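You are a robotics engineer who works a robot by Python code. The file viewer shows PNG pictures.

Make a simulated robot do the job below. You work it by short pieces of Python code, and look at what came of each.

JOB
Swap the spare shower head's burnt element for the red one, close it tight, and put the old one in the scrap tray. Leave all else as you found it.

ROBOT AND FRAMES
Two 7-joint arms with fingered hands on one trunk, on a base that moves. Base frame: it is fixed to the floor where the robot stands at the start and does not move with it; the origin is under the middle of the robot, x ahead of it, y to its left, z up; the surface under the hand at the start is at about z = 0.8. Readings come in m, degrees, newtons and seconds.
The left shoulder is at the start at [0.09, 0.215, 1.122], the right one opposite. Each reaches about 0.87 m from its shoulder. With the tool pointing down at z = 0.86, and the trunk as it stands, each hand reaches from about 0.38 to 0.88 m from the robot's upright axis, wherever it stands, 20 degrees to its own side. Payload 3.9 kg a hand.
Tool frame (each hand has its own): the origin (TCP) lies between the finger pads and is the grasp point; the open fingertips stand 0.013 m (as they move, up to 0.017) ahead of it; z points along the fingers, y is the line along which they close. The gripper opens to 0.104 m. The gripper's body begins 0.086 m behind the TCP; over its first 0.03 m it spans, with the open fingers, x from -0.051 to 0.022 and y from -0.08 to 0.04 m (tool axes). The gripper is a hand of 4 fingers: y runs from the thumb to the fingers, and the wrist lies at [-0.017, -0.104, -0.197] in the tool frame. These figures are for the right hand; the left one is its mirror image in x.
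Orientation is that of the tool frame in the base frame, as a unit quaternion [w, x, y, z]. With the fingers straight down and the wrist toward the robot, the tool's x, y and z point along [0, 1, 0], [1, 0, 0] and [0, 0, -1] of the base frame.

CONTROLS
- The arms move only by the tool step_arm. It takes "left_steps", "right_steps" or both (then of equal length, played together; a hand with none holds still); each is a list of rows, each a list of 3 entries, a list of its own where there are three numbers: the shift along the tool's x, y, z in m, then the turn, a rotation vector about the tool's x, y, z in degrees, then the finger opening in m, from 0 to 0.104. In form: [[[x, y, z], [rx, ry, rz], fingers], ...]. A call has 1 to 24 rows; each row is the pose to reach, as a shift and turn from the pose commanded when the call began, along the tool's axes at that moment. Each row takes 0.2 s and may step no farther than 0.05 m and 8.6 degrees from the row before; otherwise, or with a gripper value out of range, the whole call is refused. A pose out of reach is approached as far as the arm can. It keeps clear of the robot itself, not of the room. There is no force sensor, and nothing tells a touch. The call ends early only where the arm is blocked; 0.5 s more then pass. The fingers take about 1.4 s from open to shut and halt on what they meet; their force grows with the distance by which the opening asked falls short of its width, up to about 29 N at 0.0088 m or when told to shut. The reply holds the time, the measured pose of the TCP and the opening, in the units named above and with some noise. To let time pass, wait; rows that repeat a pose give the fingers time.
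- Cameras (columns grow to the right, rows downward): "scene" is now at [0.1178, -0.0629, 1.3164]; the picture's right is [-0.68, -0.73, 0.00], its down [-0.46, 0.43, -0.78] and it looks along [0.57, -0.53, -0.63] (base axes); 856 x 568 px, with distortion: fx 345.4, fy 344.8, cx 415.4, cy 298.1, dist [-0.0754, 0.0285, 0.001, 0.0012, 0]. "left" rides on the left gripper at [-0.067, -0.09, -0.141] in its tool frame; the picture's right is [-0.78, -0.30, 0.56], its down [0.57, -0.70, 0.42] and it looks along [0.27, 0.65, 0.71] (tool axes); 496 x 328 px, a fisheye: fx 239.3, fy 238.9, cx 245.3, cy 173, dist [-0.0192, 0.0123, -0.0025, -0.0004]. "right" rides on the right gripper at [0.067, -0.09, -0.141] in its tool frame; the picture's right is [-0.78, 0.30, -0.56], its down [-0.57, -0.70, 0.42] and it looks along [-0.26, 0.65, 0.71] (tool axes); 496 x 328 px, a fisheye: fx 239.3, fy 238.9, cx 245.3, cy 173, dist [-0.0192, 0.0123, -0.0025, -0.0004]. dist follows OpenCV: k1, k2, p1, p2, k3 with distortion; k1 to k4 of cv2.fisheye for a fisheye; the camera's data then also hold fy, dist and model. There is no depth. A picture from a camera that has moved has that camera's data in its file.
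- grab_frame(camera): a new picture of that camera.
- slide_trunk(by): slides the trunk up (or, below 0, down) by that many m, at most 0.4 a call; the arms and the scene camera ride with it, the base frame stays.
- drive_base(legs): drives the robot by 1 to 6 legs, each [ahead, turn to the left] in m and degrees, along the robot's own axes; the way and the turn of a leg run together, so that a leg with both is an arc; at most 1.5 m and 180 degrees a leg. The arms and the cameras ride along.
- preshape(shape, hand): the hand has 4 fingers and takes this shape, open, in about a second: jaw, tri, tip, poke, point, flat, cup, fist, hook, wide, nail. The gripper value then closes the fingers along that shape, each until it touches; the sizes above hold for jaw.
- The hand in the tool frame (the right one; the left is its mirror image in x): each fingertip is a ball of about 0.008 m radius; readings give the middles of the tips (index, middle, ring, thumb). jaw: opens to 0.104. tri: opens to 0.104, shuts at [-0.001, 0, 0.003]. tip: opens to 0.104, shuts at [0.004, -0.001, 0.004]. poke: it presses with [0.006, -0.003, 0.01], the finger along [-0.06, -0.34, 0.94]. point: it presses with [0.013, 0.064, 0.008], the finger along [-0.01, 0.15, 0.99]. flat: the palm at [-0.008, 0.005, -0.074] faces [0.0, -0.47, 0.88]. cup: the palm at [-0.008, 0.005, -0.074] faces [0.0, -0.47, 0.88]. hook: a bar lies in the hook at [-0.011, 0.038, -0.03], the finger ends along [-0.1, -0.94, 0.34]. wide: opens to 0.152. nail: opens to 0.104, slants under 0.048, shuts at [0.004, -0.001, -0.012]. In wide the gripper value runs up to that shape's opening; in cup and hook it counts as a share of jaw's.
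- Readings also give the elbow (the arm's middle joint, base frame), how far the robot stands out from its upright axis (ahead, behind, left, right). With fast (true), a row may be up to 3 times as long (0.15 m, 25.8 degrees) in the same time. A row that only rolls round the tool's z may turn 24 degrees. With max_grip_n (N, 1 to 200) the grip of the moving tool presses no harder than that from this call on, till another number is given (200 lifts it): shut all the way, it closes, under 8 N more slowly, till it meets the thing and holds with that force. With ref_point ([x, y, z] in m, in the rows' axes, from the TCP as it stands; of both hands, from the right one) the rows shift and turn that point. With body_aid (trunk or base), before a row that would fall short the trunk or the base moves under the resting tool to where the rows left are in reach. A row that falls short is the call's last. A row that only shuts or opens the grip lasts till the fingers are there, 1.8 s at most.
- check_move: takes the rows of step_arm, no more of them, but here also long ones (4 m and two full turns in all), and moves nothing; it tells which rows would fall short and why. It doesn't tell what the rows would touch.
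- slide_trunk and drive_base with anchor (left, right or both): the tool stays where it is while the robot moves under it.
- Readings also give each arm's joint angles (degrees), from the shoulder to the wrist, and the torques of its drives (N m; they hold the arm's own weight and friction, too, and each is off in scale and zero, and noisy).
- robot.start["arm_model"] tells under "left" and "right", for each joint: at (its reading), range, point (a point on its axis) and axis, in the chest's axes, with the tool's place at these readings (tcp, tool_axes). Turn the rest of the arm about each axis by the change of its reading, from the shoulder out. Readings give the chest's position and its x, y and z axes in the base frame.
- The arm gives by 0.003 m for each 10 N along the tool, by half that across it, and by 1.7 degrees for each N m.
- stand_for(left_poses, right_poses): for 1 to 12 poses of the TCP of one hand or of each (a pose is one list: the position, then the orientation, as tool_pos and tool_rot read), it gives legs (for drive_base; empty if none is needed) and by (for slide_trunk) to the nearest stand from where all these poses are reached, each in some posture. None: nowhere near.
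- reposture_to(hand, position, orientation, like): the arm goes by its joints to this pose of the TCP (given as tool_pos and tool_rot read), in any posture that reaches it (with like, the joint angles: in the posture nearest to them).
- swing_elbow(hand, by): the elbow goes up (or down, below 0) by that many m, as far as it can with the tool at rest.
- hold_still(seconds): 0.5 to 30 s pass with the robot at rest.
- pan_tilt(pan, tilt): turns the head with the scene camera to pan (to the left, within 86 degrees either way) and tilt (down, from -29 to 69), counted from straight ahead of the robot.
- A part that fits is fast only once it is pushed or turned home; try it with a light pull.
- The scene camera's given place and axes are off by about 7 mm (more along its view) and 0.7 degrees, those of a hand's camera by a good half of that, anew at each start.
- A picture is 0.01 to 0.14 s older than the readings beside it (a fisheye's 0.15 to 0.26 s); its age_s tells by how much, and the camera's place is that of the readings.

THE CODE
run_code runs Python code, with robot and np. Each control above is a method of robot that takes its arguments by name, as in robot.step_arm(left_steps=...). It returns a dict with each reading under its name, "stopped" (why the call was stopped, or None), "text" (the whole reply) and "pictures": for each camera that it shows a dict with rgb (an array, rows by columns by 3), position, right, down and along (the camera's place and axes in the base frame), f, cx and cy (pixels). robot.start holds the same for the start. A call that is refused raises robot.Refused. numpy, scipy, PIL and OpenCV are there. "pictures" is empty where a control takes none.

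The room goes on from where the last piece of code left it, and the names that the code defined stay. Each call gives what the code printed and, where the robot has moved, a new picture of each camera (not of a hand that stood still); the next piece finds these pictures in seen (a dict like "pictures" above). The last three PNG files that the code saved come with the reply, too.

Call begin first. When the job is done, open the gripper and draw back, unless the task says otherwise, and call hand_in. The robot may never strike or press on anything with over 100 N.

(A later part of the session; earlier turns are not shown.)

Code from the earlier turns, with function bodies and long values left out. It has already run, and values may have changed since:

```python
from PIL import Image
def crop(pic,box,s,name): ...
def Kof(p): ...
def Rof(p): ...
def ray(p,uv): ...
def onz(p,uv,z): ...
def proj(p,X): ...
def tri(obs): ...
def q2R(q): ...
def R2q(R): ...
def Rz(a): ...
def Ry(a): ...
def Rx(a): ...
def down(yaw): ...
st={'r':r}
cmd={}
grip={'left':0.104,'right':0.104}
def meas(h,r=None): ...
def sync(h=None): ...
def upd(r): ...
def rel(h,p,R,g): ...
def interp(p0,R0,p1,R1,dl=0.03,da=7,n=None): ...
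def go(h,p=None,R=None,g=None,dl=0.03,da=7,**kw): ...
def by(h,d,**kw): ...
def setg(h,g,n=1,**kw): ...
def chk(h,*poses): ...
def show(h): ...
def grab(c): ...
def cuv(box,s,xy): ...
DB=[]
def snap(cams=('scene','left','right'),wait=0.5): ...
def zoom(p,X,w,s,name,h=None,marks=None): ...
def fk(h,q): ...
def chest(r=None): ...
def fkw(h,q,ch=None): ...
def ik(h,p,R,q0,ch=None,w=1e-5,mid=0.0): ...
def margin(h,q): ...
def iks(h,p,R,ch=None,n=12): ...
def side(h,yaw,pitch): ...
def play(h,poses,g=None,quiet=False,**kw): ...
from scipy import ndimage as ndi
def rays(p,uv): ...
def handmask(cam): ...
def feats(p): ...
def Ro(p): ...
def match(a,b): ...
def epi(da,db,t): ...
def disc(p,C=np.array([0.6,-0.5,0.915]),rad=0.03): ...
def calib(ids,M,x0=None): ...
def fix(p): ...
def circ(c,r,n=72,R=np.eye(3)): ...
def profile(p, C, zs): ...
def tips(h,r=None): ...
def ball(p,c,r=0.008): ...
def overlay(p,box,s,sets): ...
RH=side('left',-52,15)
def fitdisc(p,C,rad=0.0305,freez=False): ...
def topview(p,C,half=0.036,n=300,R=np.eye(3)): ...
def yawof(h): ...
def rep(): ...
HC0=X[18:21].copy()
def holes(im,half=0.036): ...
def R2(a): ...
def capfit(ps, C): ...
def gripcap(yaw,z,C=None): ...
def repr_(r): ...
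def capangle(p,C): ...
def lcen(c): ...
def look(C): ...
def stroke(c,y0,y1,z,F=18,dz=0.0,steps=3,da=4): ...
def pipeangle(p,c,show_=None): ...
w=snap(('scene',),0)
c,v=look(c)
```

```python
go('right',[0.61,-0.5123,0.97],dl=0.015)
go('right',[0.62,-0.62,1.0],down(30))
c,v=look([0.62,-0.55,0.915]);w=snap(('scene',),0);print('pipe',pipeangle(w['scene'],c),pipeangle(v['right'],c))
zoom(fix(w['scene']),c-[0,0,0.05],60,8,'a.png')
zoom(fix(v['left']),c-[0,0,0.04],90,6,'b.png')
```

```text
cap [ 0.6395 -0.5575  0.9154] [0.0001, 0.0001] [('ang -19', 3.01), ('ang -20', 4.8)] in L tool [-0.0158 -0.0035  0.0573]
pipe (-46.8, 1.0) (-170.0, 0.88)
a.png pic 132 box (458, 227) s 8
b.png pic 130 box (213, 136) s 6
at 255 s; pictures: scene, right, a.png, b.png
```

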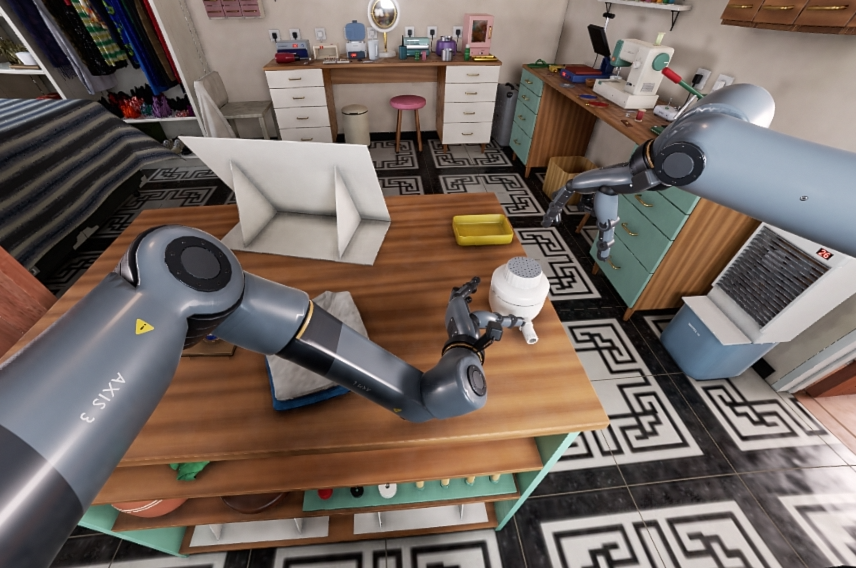

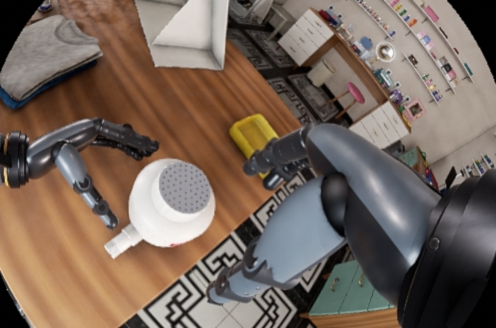

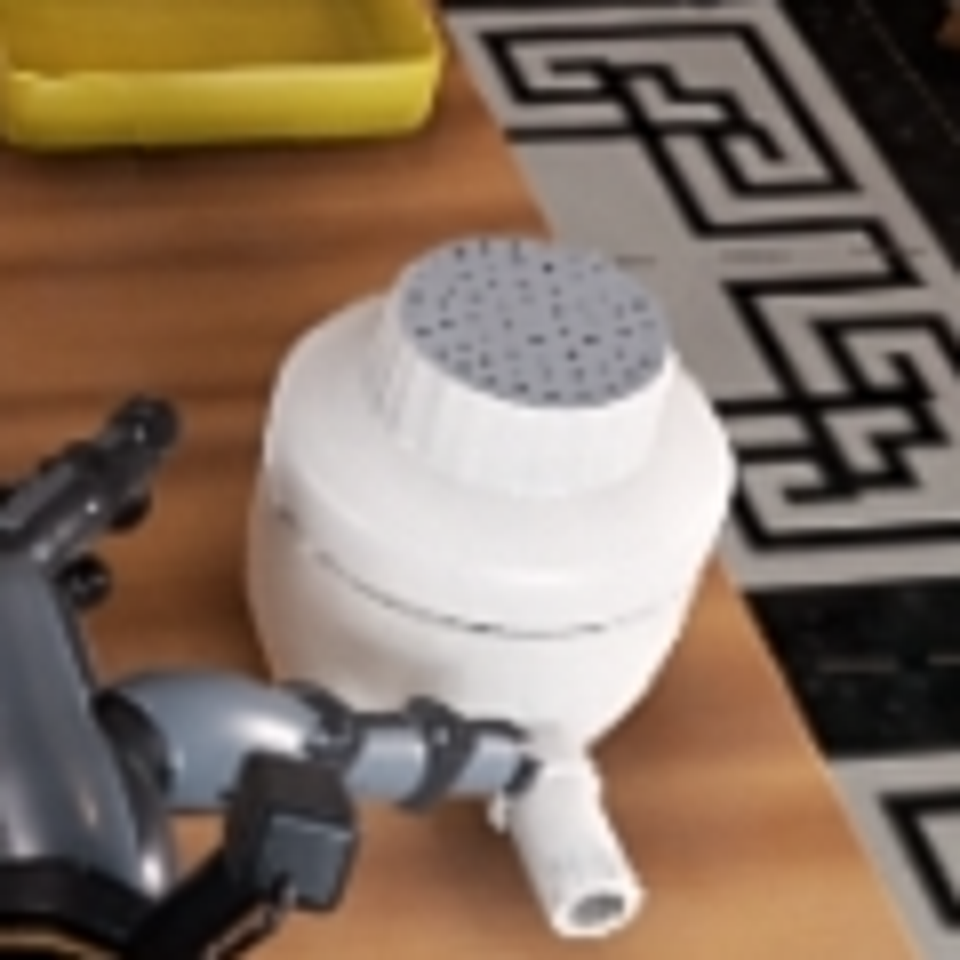

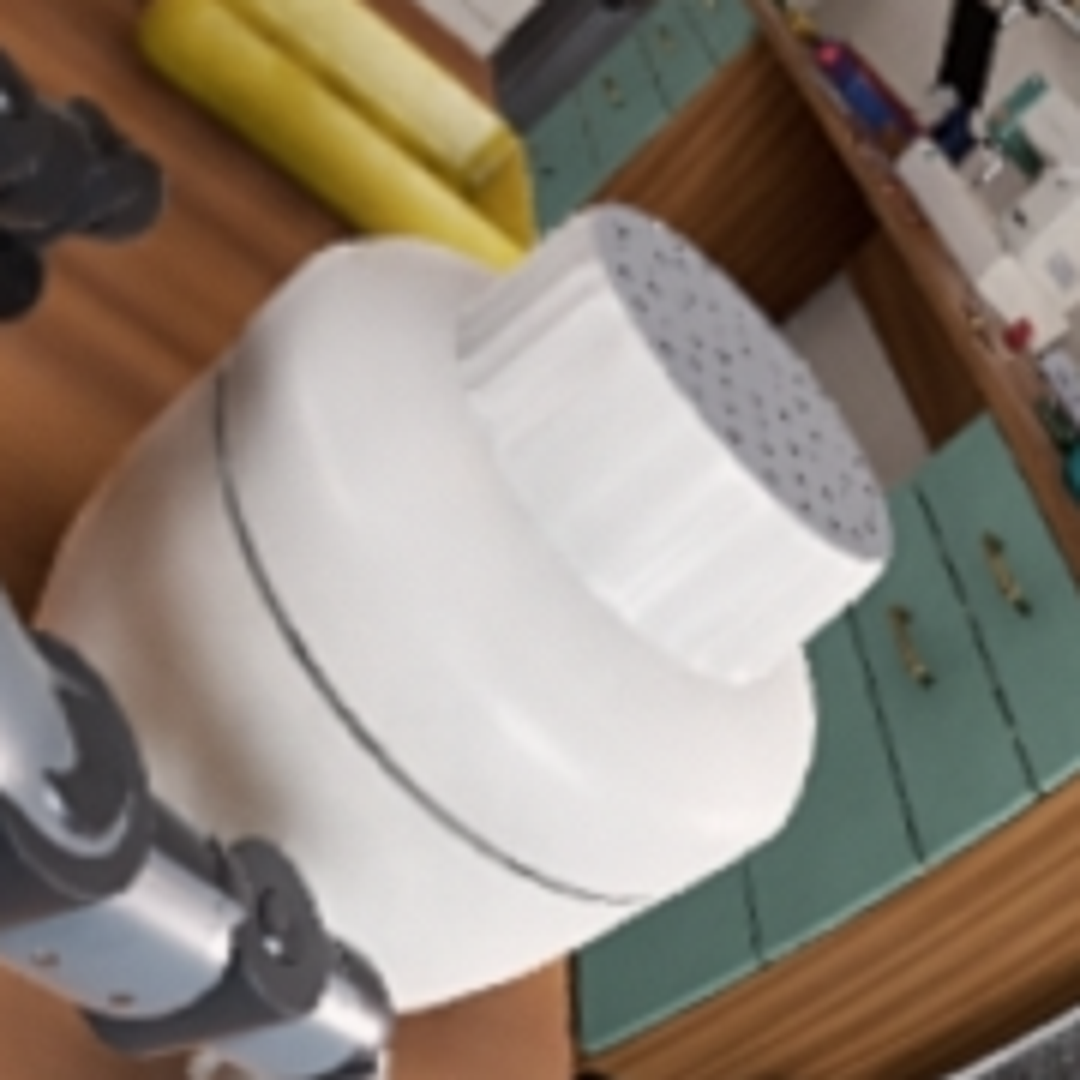

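```python
f=fix(v['left'])
for xy in [(218,420),(290,635),(400,770),(560,885)]:
    o,d=ray(f,cuv((213,136),6,xy));A=d[0]**2+d[1]**2;B=2*((o[:2]-c[:2])@d[:2]);Cq=((o[:2]-c[:2])**2).sum()-0.053**2;D=B*B-4*A*Cq
    print(o+d*(-B-np.sqrt(max(D,0)))/(2*A))
for yaw in(-90,-60,-30,0,30):
    print('left top yaw',yaw);iks('left',[HC0[0],HC0[1],0.907],down(yaw),n=10)
u=np.array([np.cos(np.radians(-103)),np.sin(np.radians(-103)),0])
for pitch in (45,60):
    print('right pipe',pitch);iks('right',np.array([HC0[0],HC0[1],0.825])+u*0.085,side('right',77,pitch),n=10)
zoom(fix(v['right']),c-[0,0,0.05],70,7,'a.png')
```

```text
[ 0.6249 -0.5065  0.8668]
[ 0.5975 -0.5251  0.8669]
[ 0.5884 -0.5436  0.8677]
[ 0.5884 -0.5713  0.8674]
left top yaw -90
[ 85.  10. -61.  58.  99. -67. -37.] margin 33 elbow [ 0.3623 -0.172   1.0903]
[ 93.  10. -88.  36. -44.  62. 115.] margin 33 elbow [ 0.3623 -0.1855  1.1139]
left top yaw -60
[ 89.  20. -76.  79.  83. -50.  11.] margin 43 elbow [ 0.3638 -0.1267  1.1144]
[ 75.  14. -59.  78.  68. -64.   7.] margin 37 elbow [ 0.3559 -0.1387  1.0466]
[ 113.   18. -121.   63.  -19.   30.  144.] margin 26 elbow [ 0.3488 -0.1716  1.2147]
[  68.    3.  -32.   56. -125.   73.  159.] margin 13 elbow [ 0.3425 -0.1744  1.008 ]
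left top yaw -30
[ 88.  19. -79.  85.  59. -60.  56.] margin 42 elbow [ 0.364  -0.1317  1.1097]
[ 101.   19.  -89.   64.  -93.   48. -146.] margin 26 elbow [ 0.3604 -0.1523  1.1705]
[ 138.    3. -147.   77.   17.   14.  162.] margin 0 elbow [ 0.2874 -0.2674  1.2863]
left top yaw 0
[100.  14. -90.  82.  62. -70.  91.] margin 37 elbow [ 0.3614 -0.1761  1.155 ]
[ 107.   12.  -92.   60. -101.   63. -110.] margin 35 elbow [ 0.3528 -0.1987  1.1881]
[ 119.   11. -110.   83.   82.  -53.   97.] margin 34 elbow [ 0.3342 -0.2149  1.2364]
[ 85.  10. -74.  80.  47. -82.  82.] margin 33 elbow [ 0.3613 -0.1736  1.0817]
left top yaw 30
[111.   2. -98.  67.  80. -80. 113.] margin 25 elbow [ 0.3406 -0.2491  1.1824]
[111.  -1. -96.  43. -97.  80. -89.] margin 22 elbow [ 0.3362 -0.2629  1.1775]
[ 94.  -0. -79.  65.  56. -94. 107.] margin 21 elbow [ 0.3517 -0.234   1.1073]
right pipe 45
[  -5.   74.  -12.  102.  -89.   24. -145.] margin 27 elbow [ 0.15   -0.8616  1.012 ]
[  92.   96. -123.  107. -130.   -4.  -74.] margin 24 elbow [ 0.2377 -0.8378  1.1896]
[ -3.  84. -26. 120.  36. -16.  97.] margin 24 elbow [ 0.1557 -0.8705  1.053 ]
[ -0.  10.  15. 121.  39. -74.  31.] margin 23 elbow [ 0.139  -0.6445  0.816 ]
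[ -7.  34.   5. 121.  48. -57.  47.] margin 23 elbow [ 0.1173 -0.75    0.858 ]
[102. -10. 133. 109. -32. -88. -56.] margin 13 elbow [ 0.3736 -0.4303  1.126 ]
[100. -14. 147. 119. 159.  91. 109.] margin 0 elbow [ 0.3625 -0.4143  1.1009]
right pipe 60
[  18.   91.  -34.  108. -107.   28. -118.] margin 36 elbow [ 0.1975 -0.8646  1.0998]
[  43.   97.  -63.  109. -107.   22. -112.] margin 35 elbow [ 0.2136 -0.8571  1.141 ]
[  2.  16.   7. 122.  26. -79.  35.] margin 22 elbow [ 0.1542 -0.6635  0.8227]
[ -3.  45.  -4. 124.  37. -62.  57.] margin 20 elbow [ 0.1431 -0.7889  0.8925]
[ 27.  96. -57. 124.  28. -25. 109.] margin 20 elbow [ 0.1974 -0.8641  1.1214]
[112. -13. 138. 111. -42. -72. -61.] margin 9 elbow [ 0.3536 -0.4054  1.163 ]
[107. -21. 147. 123. 155.  77. 106.] margin 0 elbow [ 0.337  -0.3814  1.1185]
a.png pic 131 box (101, 131) s 7
at 255 s; pictures: a.png
```

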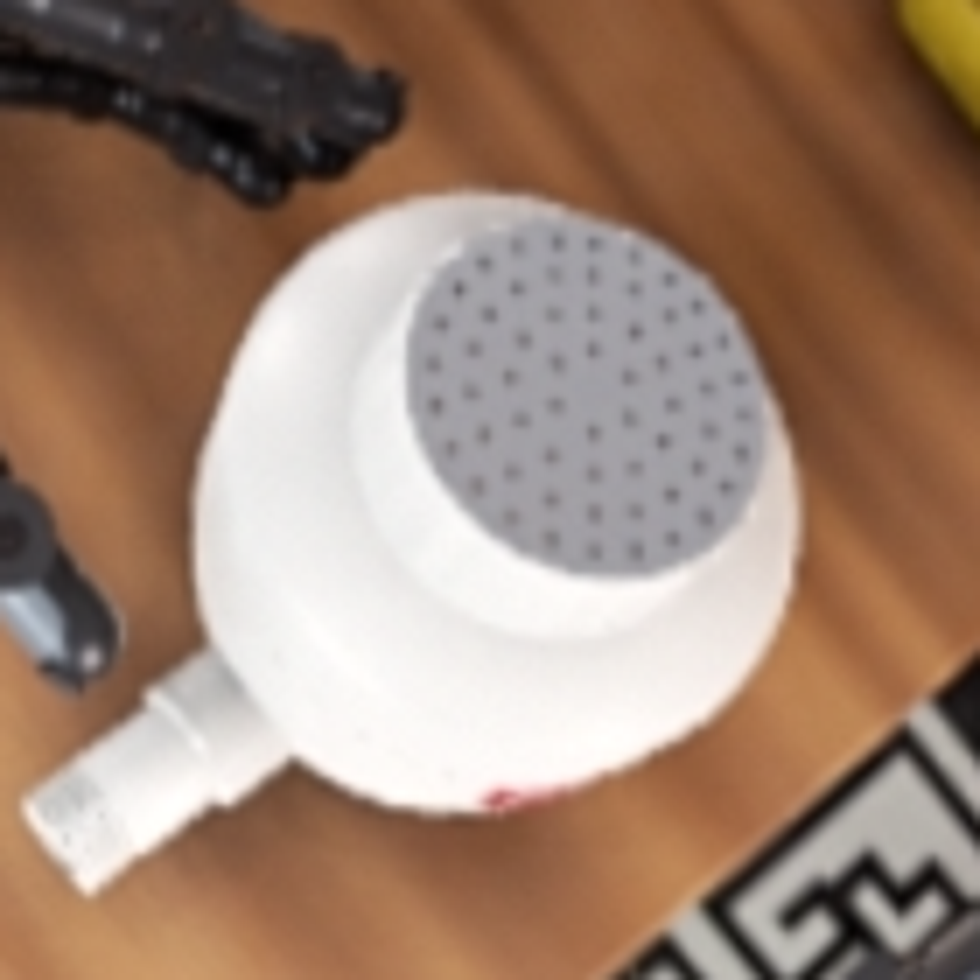

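```python
go('left',cmd['left'][0]-RH[:,2]*0.03+[0,0,0.03],dl=0.012)
go('left',[0.54,-0.34,1.04],RH);show('left')
go('right',[c[0],c[1],0.96],down(0),g=0.09)
w=snap(('right',));print(capangle(w['right'],c))
go('right',[c[0],c[1],0.9075],dl=0.015)
setg('right',0.05,1,max_grip_n=7);setg('right',0.04,2,max_grip_n=18);rep()
by('right',[0,0,0.006],dl=0.003);rep()
w=snap(('scene','right'));zoom(fix(w['scene']),c-[0,0,0.05],60,8,'a.png')
```

```text
left pos [ 0.5389 -0.3392  1.0392] err(mm) [-1.1  0.8 -0.8] rot err [ 0.2  0.1 -0. ] grip 0.1018 q [114.0, 63.8, -125.9, 137.2, -8.0, -62.8, -149.1] elb [0.2531, 0.0348, 1.2518]
('ang -22', array([ 0.6388, -0.5584]), 4.8)
R [ 0.641  -0.5584  0.9069] yaw -0.1 g 0.0586 tq [14.23, 7.18, 9.31, 0.38, -1.34, 0.29, -0.04] | L [ 0.5388 -0.34    1.0376] [0.3 0.  0. ] 0.1018 [18.2, 2.62, 10.93, 0.7, -1.25, -0.51, -0.01]
R [ 0.64   -0.5587  0.9122] yaw -0.1 g 0.0586 tq [15.49, 8.1, 10.96, 1.04, -1.75, 0.59, 0.02] | L [ 0.5391 -0.3402  1.0376] [0.3 0.  0. ] 0.1018 [18.53, 3.31, 11.06, 0.73, -1.28, -0.54, 0.02]
a.png pic 134 box (458, 227) s 8
at 265 s; pictures: scene, right, left, a.png
```

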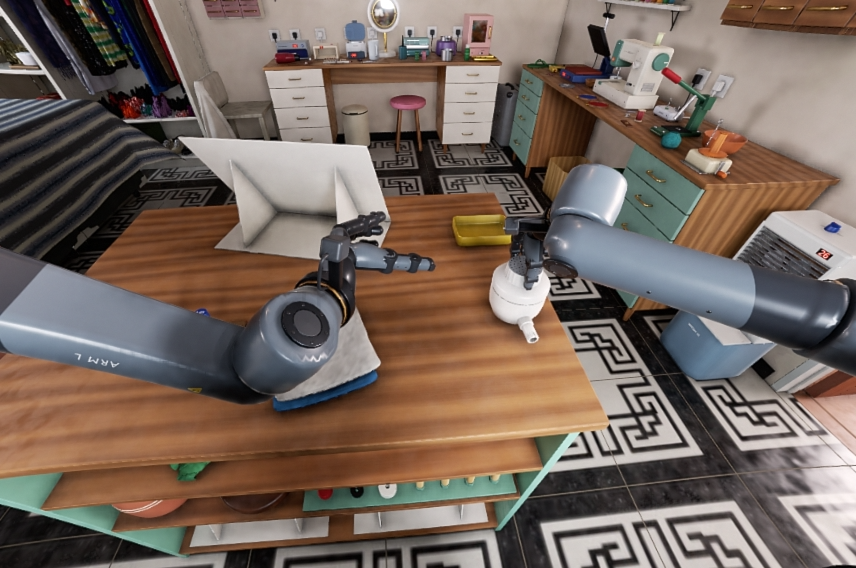

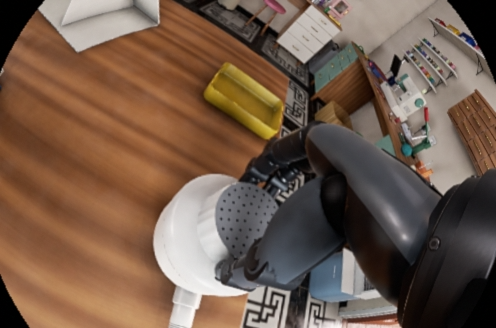

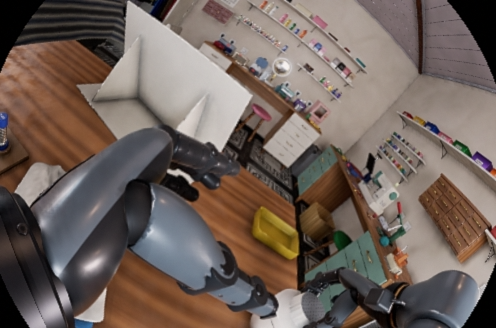

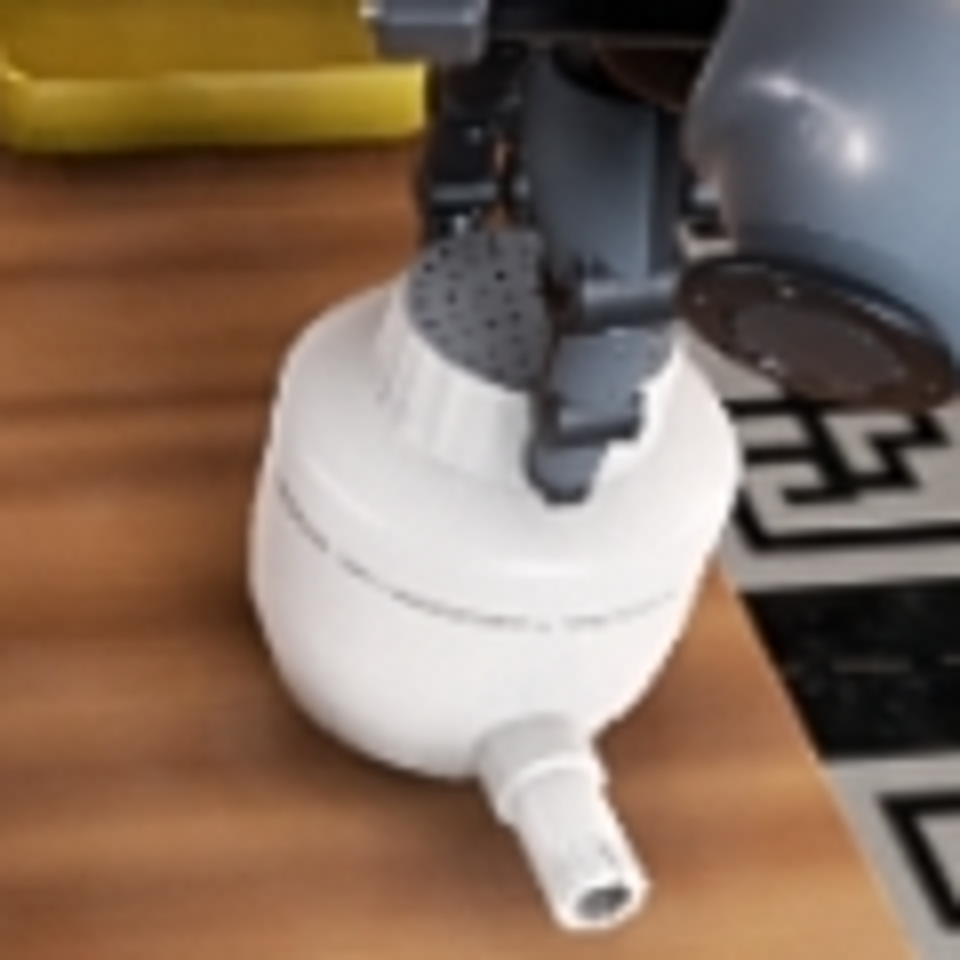

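```python
go('right',[HC0[0],HC0[1],0.913],dl=0.008)
go('right',R=down(68),da=5);rep()
w=snap(('scene',));print(pipeangle(w['scene'],HC0))
go('right',[HC0[0],HC0[1],0.906],dl=0.003);rep()
setg('right',0.09,1)
go('right',[HC0[0],HC0[1],0.96],dl=0.015)
go('right',[0.60,-0.60,0.99],down(40))
v=snap();print(capangle(v['right'],[HC0[0],HC0[1],0.9155]),capangle(v['scene'],[HC0[0],HC0[1],0.9155]),pipeangle(v['right'],HC0),pipeangle(v['scene'],HC0))
Image.fromarray(np.hstack([topview(v['right'],[HC0[0],HC0[1],0.823],0.14,700),topview(v['scene'],[HC0[0],HC0[1],0.823],0.14,700)])).save('a.png')
```

```text
R [ 0.6102 -0.5112  0.912 ] yaw 68.0 g 0.0578 tq [17.05, 7.67, 11.0, 0.51, -0.59, 0.91, 0.05] | L [ 0.5393 -0.3397  1.0383] [ 0.2 -0.1  0. ] 0.1018 [18.18, 3.02, 11.14, 0.56, -1.27, -0.48, 0.0]
(-100.8, 1.0)
R [ 0.6101 -0.5093  0.9076] yaw 67.7 g 0.0564 tq [13.61, 7.8, 9.22, 0.77, -0.61, 0.78, -0.09] | L [ 0.5396 -0.3393  1.0405] [ 0.2 -0.1  0. ] 0.1018 [17.83, 2.31, 11.0, 0.73, -1.32, -0.55, -0.01]
('ang -14', array([ 0.61  , -0.5099]), 4.8) ('ang -13', array([ 0.6105, -0.5091]), 4.12) (-104.0, 0.95) (-62.1, 1.0)
at 276 s; pictures: scene, right, a.png
```

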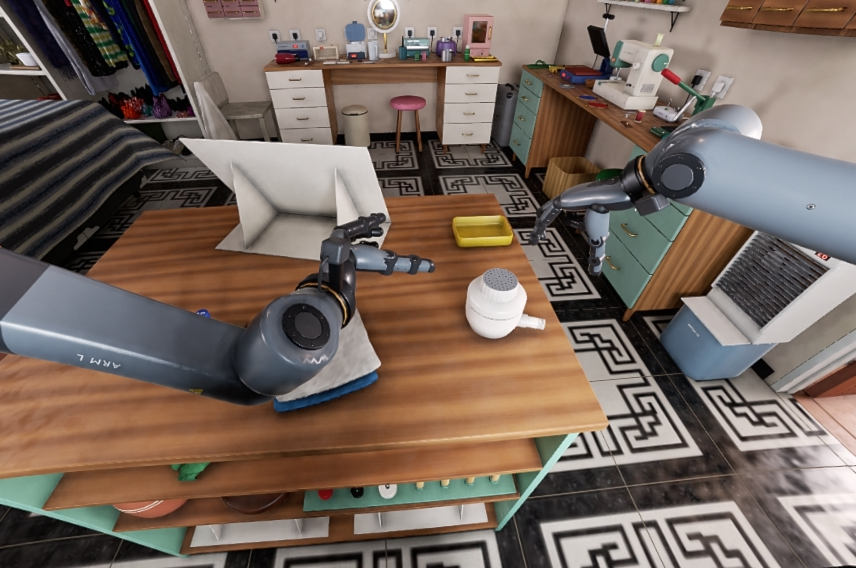

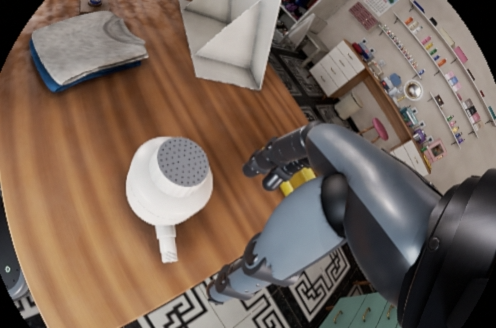

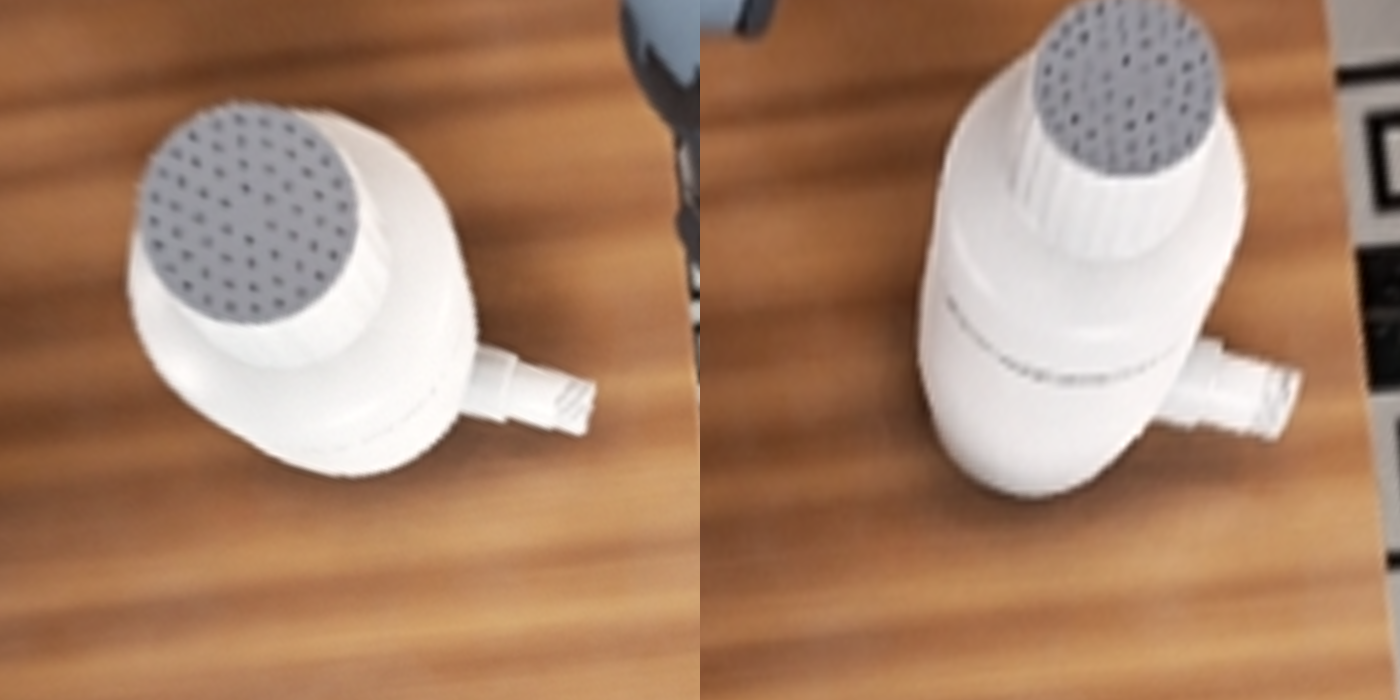

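```python
BC=np.array([0.6101,-0.5098]);PA=-103.3
u=np.array([np.cos(np.radians(PA)),np.sin(np.radians(PA)),0])
RP=side('right',PA+180,60);PP=np.array([BC[0],BC[1],0.8275])+u*0.084
print(chk('right',([0.58,-0.65,0.97],RP),(PP-RP[:,2]*0.05,RP),(PP,RP)))
go('right',[0.58,-0.65,0.97],RP,g=0.055);show('right')
go('right',PP-RP[:,2]*0.045,RP,dl=0.02);show('right')
v=snap();print(st['r']['right_fingertips'])
pm=np.array([[BC[0],BC[1],0.824]])+np.outer(np.linspace(0.055,0.098,20),u)
zoom(fix(v['right']),PP,70,7,'a.png',marks=pm);zoom(fix(v['scene']),PP+[0,0,0.03],60,8,'b.png',marks=pm)
```

```text
every row is in reach
right fingertips at the last pose, as now bent (base frame): [[0.644, -0.592, 0.83], [0.641, -0.611, 0.819], [0.572, -0.642, 0.859], [0.539, -0.578, 0.825]]
right pos [ 0.5801 -0.6477  0.9699] err(mm) [ 0.1  2.3 -0.1] rot err [ 0.2 -0.1 -0.3] grip 0.0544 q [34.5, 121.4, -46.7, 131.7, 81.0, -21.9, 77.7] elb [0.1324, -0.8457, 1.2407]
right pos [ 0.585  -0.6128  0.8675] err(mm) [-0.6  0.6  1. ] rot err [-0.1 -0.1 -0.2] grip 0.0544 q [25.8, 104.2, -52.8, 127.5, 37.7, -22.7, 105.4] elb [0.1791, -0.8616, 1.1665]
[[0.0096, 0.0354, 0.0045], [-0.0104, 0.0356, 0.0038], [-0.0297, -0.0074, -0.0542], [-0.0006, -0.0364, 0.0026]]
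a.png pic 142 box (147, 164) s 7
b.png pic 140 box (480, 250) s 8
at 280 s; pictures: scene, right, a.png, b.png
```

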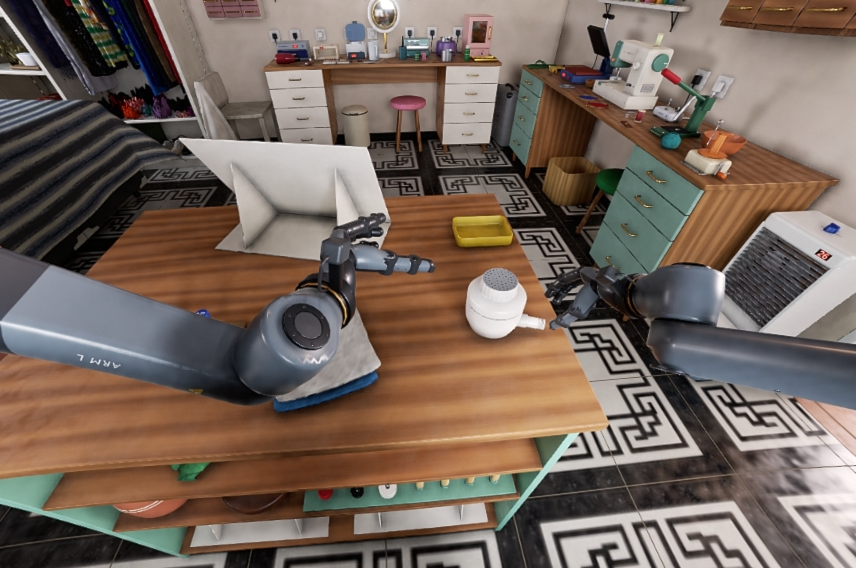

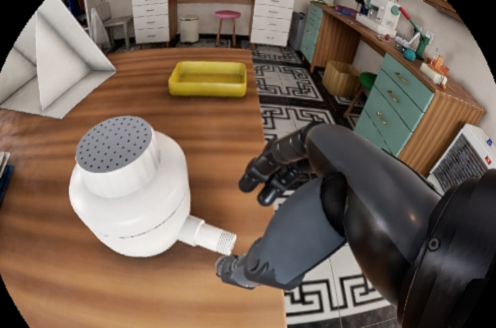

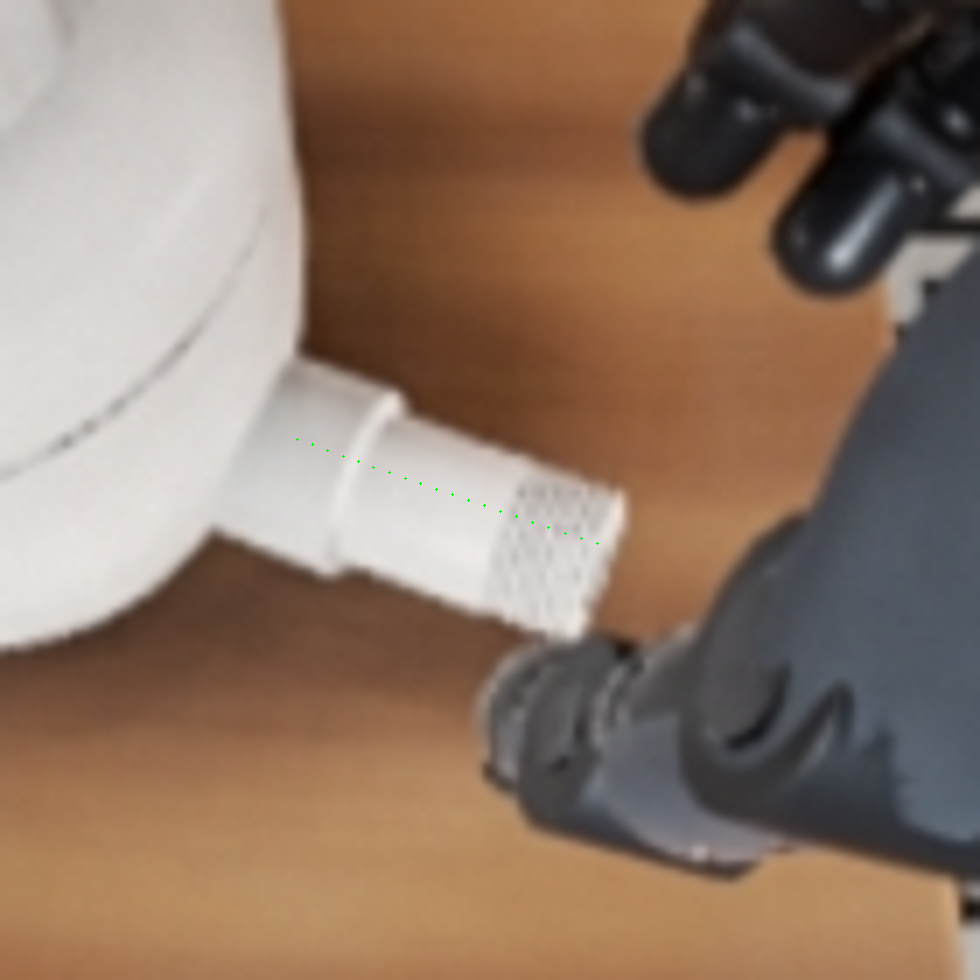

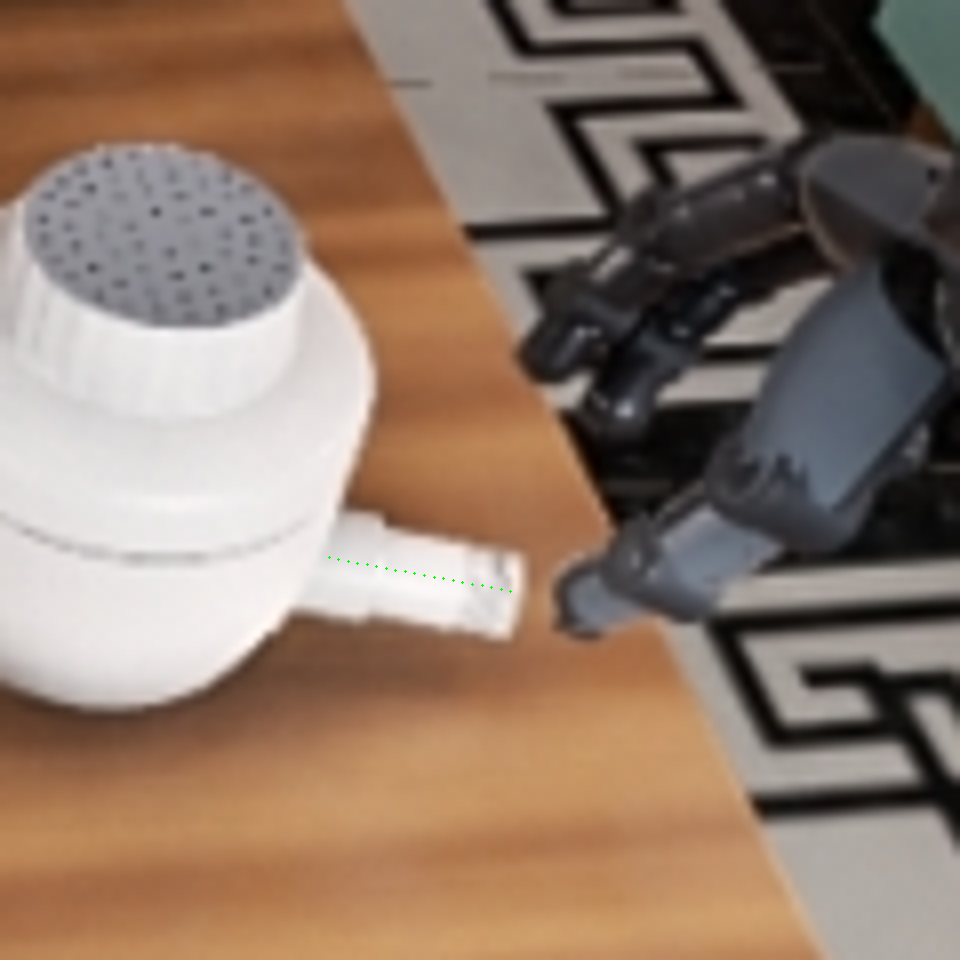

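```python
print(tri([(fix(v['right']),cuv((147,164),7,(600,565))),(fix(v['scene']),cuv((480,250),8,(515,595))),(fix(DB[-4]),(170,261))]))
PP=np.array([BC[0],BC[1],0.826])+u*0.084+np.array([-0.0015,0.0003,0])
go('right',PP,RP,g=0.05,dl=0.01);show('right')
setg('right',0.012,1,max_grip_n=6);setg('right',0.012,2);print(st['r']['right_grip_width'],st['r']['right_fingertips'])
setg('right',0.008,2,max_grip_n=22);print(st['r']['right_grip_width'],st['r']['right_fingertips'])
v=snap();show('right');print(tips('right'),st['r']['right_joint torques'])
print(capangle(v['right'],[BC[0],BC[1],0.9155]),capangle(v['scene'],[BC[0],BC[1],0.9155]))
zoom(fix(v['right']),PP,70,7,'a.png');zoom(fix(v['scene']),PP+[0,0,0.03],60,8,'b.png')
```

```text
(array([ 0.585 , -0.6059,  0.8247]), [0.0008, 0.0006, 0.0005])
right pos [ 0.5886 -0.5924  0.8268] err(mm) [-0.7 -1.2  0.8] rot err [-0.1 -0.  -0.1] grip 0.0496 q [23.0, 94.5, -53.0, 124.1, 28.4, -26.8, 108.3] elb [0.1925, -0.8657, 1.1178]
0.0182 [[0.0075, 0.0159, 0.0033], [-0.0104, 0.015, 0.0028], [-0.03, -0.0057, -0.0644], [-0.0002, -0.0185, 0.0028]]
0.0158 [[0.0082, 0.0152, 0.0038], [-0.0113, 0.0143, 0.0033], [-0.0303, -0.0044, -0.0643], [-0.0001, -0.0181, 0.0029]]
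right pos [ 0.5889 -0.5925  0.8272] err(mm) [-0.4 -1.3  1.2] rot err [-0.  -0.2 -0.2] grip 0.0157 q [22.9, 94.5, -52.9, 124.1, 28.2, -26.8, 108.4] elb [0.1925, -0.8657, 1.1178]
[[ 0.6058 -0.5873  0.8281]
 [ 0.6009 -0.6038  0.8187]
 [ 0.5709 -0.6482  0.8677]
 [ 0.5716 -0.5869  0.8246]] [9.3, 10.14, 7.76, 1.5, -0.81, 0.43, -0.1]
('ang -14', array([ 0.607 , -0.5112]), 4.8) ('ang -13', array([ 0.61  , -0.5095]), 3.93)
a.png pic 145 box (172, 150) s 7
b.png pic 143 box (480, 251) s 8
at 285 s; pictures: scene, right, a.png, b.png
```

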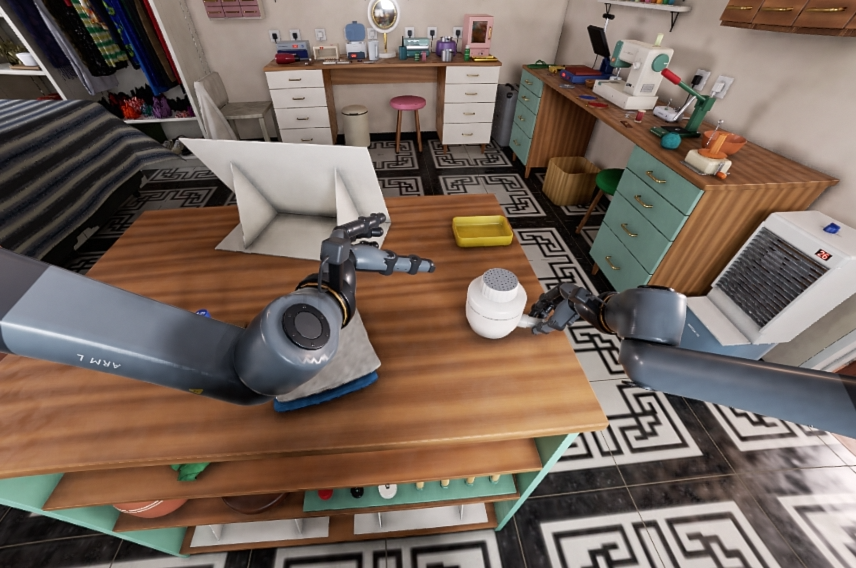

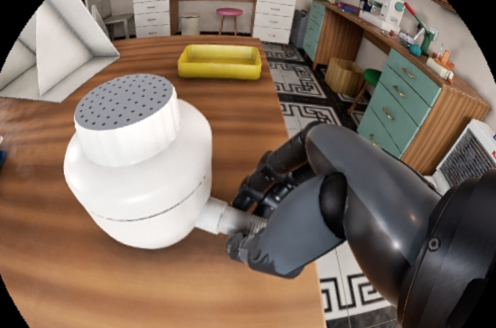

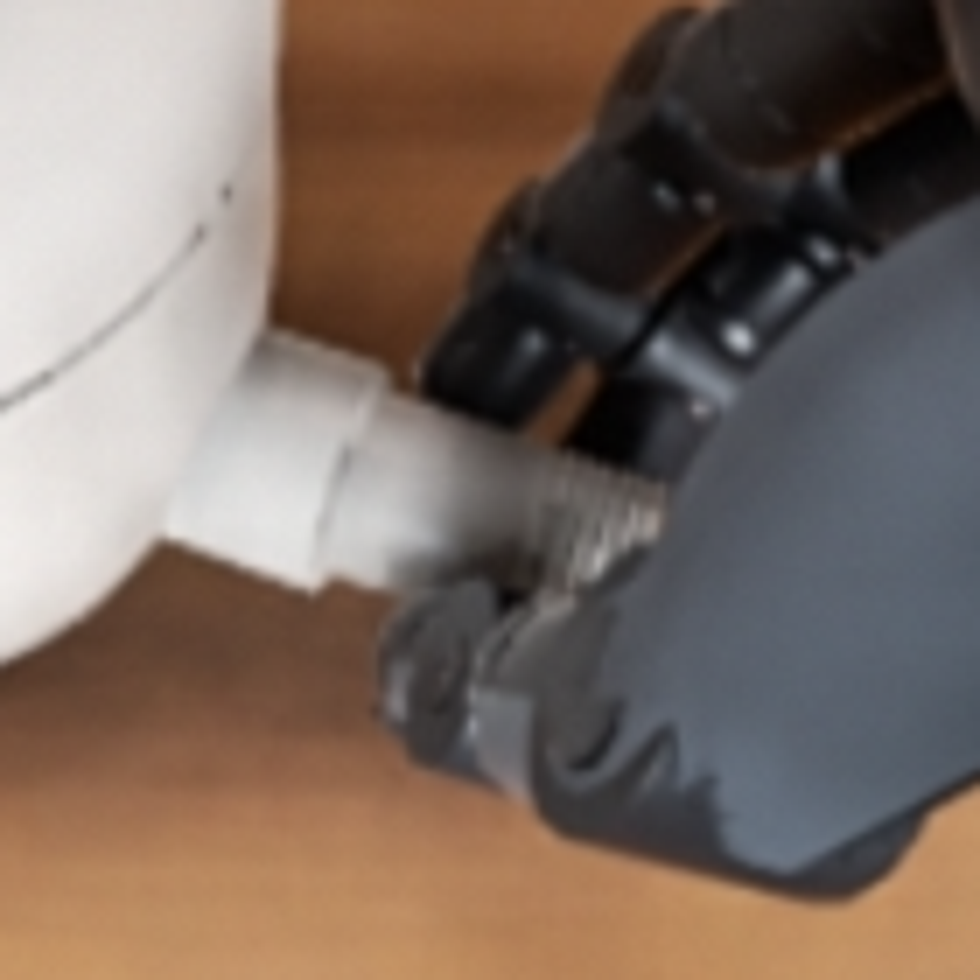

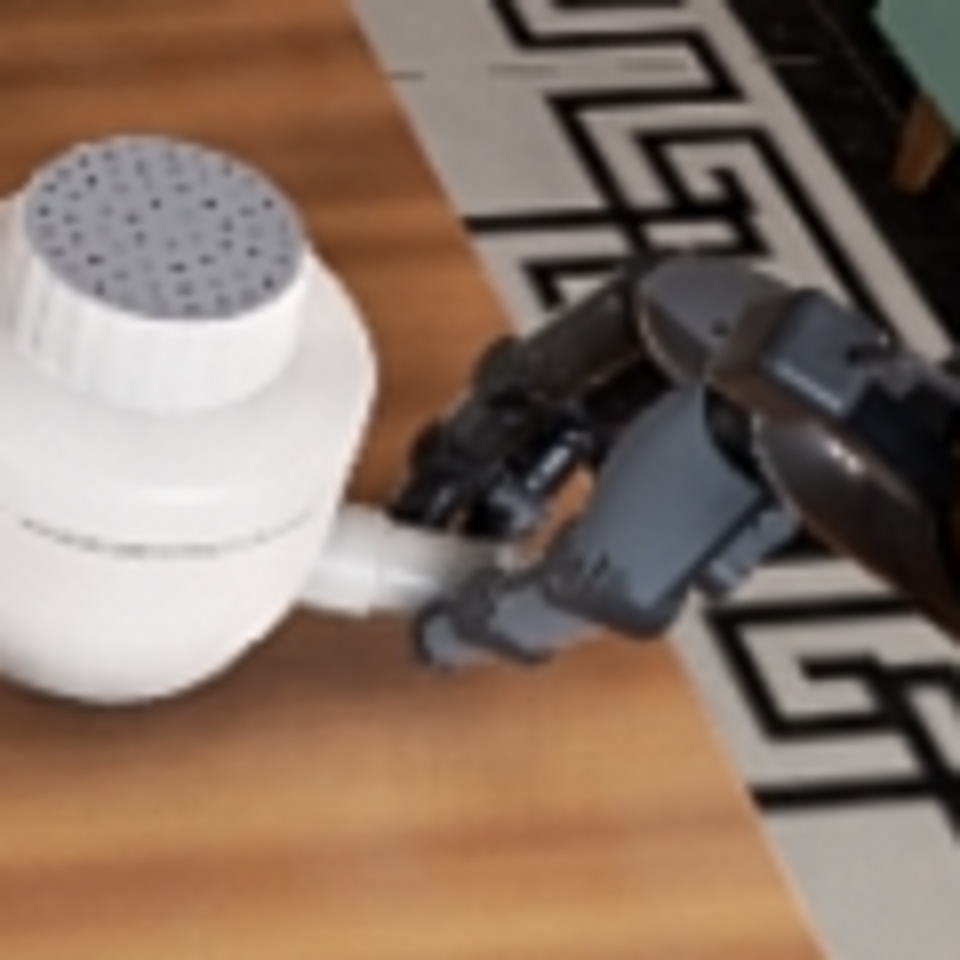

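```python
go('left',[0.54,-0.30,1.10],RH);show('left')
q0=np.array(st['r']['left_joint angles'])
Pp=np.array([0.56,-0.33,1.10]);qp,e=ik('left',Pp,down(-40),np.array([90,50,-70,110,70,-60,45.]),mid=0.002);print(qp,e)
for s in np.linspace(0,1,11):
    p,R,pts=fkw('left',q0+(qp-q0)*s);print(p,R[:,2],'cam',p+R@[-0.067,-0.09,-0.141],'wrist',pts[5])
```

```text
left pos [ 0.5393 -0.3019  1.0998] err(mm) [-0.7 -1.9 -0.2] rot err [0.3 0.  0. ] grip 0.1018 q [120.9, 77.7, -126.7, 141.1, -3.8, -52.4, -155.9] elb [0.1941, 0.0735, 1.2699]
[ 94.8629  57.2066 -62.8024 109.5619  91.3772 -68.0003  30.8891] 1.7073711150473012e-06
[ 0.5401 -0.3003  1.0994] [ 0.595  -0.7598 -0.2619] cam [ 0.3961 -0.2625  1.201 ] wrist [ 0.3382 -0.2119  1.1346]
[ 0.5709 -0.2884  1.1213] [ 0.6959 -0.7167 -0.0458] cam [ 0.4314 -0.2335  1.2212] wrist [ 0.3602 -0.2206  1.1499]
[ 0.5977 -0.2725  1.1375] [ 0.8093 -0.5716  0.1354] cam [ 0.4577 -0.2029  1.227 ] wrist [ 0.3807 -0.2292  1.1663]
[ 0.6186 -0.2553  1.1454] [ 0.9098 -0.3411  0.2366] cam [ 0.4736 -0.1776  1.219 ] wrist [ 0.3994 -0.2372  1.1836]
[ 0.6322 -0.2403  1.1441] [ 0.9721 -0.0648  0.2253] cam [ 0.4791 -0.1643  1.201 ] wrist [ 0.4165 -0.2443  1.2013]
[ 0.6377 -0.2313  1.1344] [0.9751 0.2021 0.0916] cam [ 0.4755 -0.1671  1.1797] wrist [ 0.4321 -0.25    1.2191]
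[ 0.6348 -0.2318  1.1194] [ 0.9044  0.4012 -0.145 ] cam [ 0.4659 -0.1867  1.1632] wrist [ 0.4462 -0.254   1.2366]
[ 0.6239 -0.2433  1.1036] [ 0.7563  0.4866 -0.4374] cam [ 0.454  -0.2195  1.1588] wrist [ 0.4589 -0.2562  1.2534]
[ 0.6064 -0.2656  1.0923] [ 0.5394  0.4366 -0.72  ] cam [ 0.4444 -0.2586  1.171 ] wrist [ 0.4705 -0.2562  1.2691]
[ 0.5843 -0.2959  1.0901] [ 0.2761  0.2614 -0.9249] cam [ 0.4414 -0.2958  1.1999] wrist [ 0.4811 -0.2542  1.2836]
[ 0.56 -0.33  1.1 ] [ 0. -0. -1.] cam [ 0.448  -0.3235  1.241 ] wrist [ 0.4908 -0.25    1.2965]
at 286 s; pictures: scene, left
```

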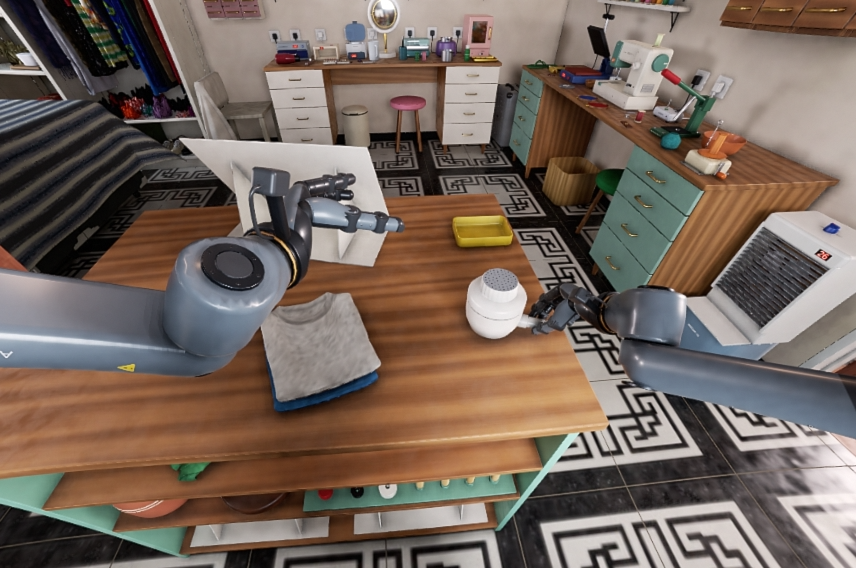

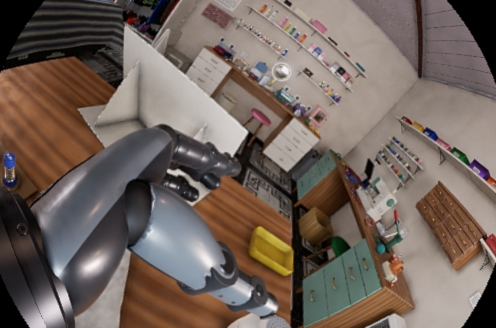

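```python
r=upd(robot.reposture_to(hand='left',position=[float(v) for v in Pp],orientation=R2q(down(-40)),like=[float(v) for v in qp]))
cmd['left']=(Pp.copy(),down(-40));show('left')
upd(robot.preshape(shape='tri',hand='left'));grip['left']=0.104
go('left',[0.60,-0.45,1.0],down(-40),g=0.09);show('left')
v=snap();(c,res),an=capfit([v['left'],v['right']],[BC[0],BC[1],0.9155]);print(c,res,an)
go('left',[c[0],c[1],0.96],down(-40));show('left')
go('left',R=down(-85),da=8);show('left')
go('left',R=down(-10),da=8);show('left');show('right')
```

```text
left pos [ 0.5614 -0.33    1.0991] err(mm) [ 1.4  0.  -0.9] rot err [-0.1 -0.  -0.2] grip 0.1017 q [93.1, 56.6, -60.7, 109.4, 90.6, -69.2, 30.4] elb [0.292, 0.0261, 1.2009]
left pos [ 0.5997 -0.4522  0.9971] err(mm) [-0.3 -2.2 -2.9] rot err [-0.1 -0.2 -0.4] grip 0.0906 q [91.5, 33.3, -71.3, 95.0, 74.2, -61.6, 38.6] elb [0.351, -0.0695, 1.1565]
[ 0.6091 -0.5098  0.9144] [0.0007, 0.0007] [('ang -14', 4.8), ('ang -14', 4.8)]
left pos [ 0.6086 -0.5152  0.9575] err(mm) [-0.5 -5.4 -2.5] rot err [ 0.  -0.1 -0.4] grip 0.0906 q [92.3, 21.3, -75.4, 84.1, 70.4, -58.1, 40.9] elb [0.3639, -0.1303, 1.136]
left pos [ 0.6095 -0.5092  0.9592] err(mm) [ 0.4  0.6 -0.8] rot err [-0.2 -0.2 -0.2] grip 0.0906 q [89.8, 14.0, -62.3, 62.8, 101.3, -65.5, -29.1] elb [0.3649, -0.1607, 1.1203]
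left pos [ 0.6095 -0.5113  0.9618] err(mm) [ 0.4 -1.5  1.8] rot err [0.1 0.1 0.2] grip 0.0906 q [97.5, 17.1, -80.6, 83.5, 61.9, -71.5, 76.5] elb [0.3622, -0.1584, 1.1596]
right pos [ 0.5886 -0.5926  0.8273] err(mm) [-0.7 -1.4  1.3] rot err [-0.1 -0.2 -0.1] grip 0.0147 q [24.2, 94.7, -54.7, 123.9, 27.4, -26.3, 109.4] elb [0.1954, -0.8648, 1.119]
at 299 s; pictures: scene, left
```

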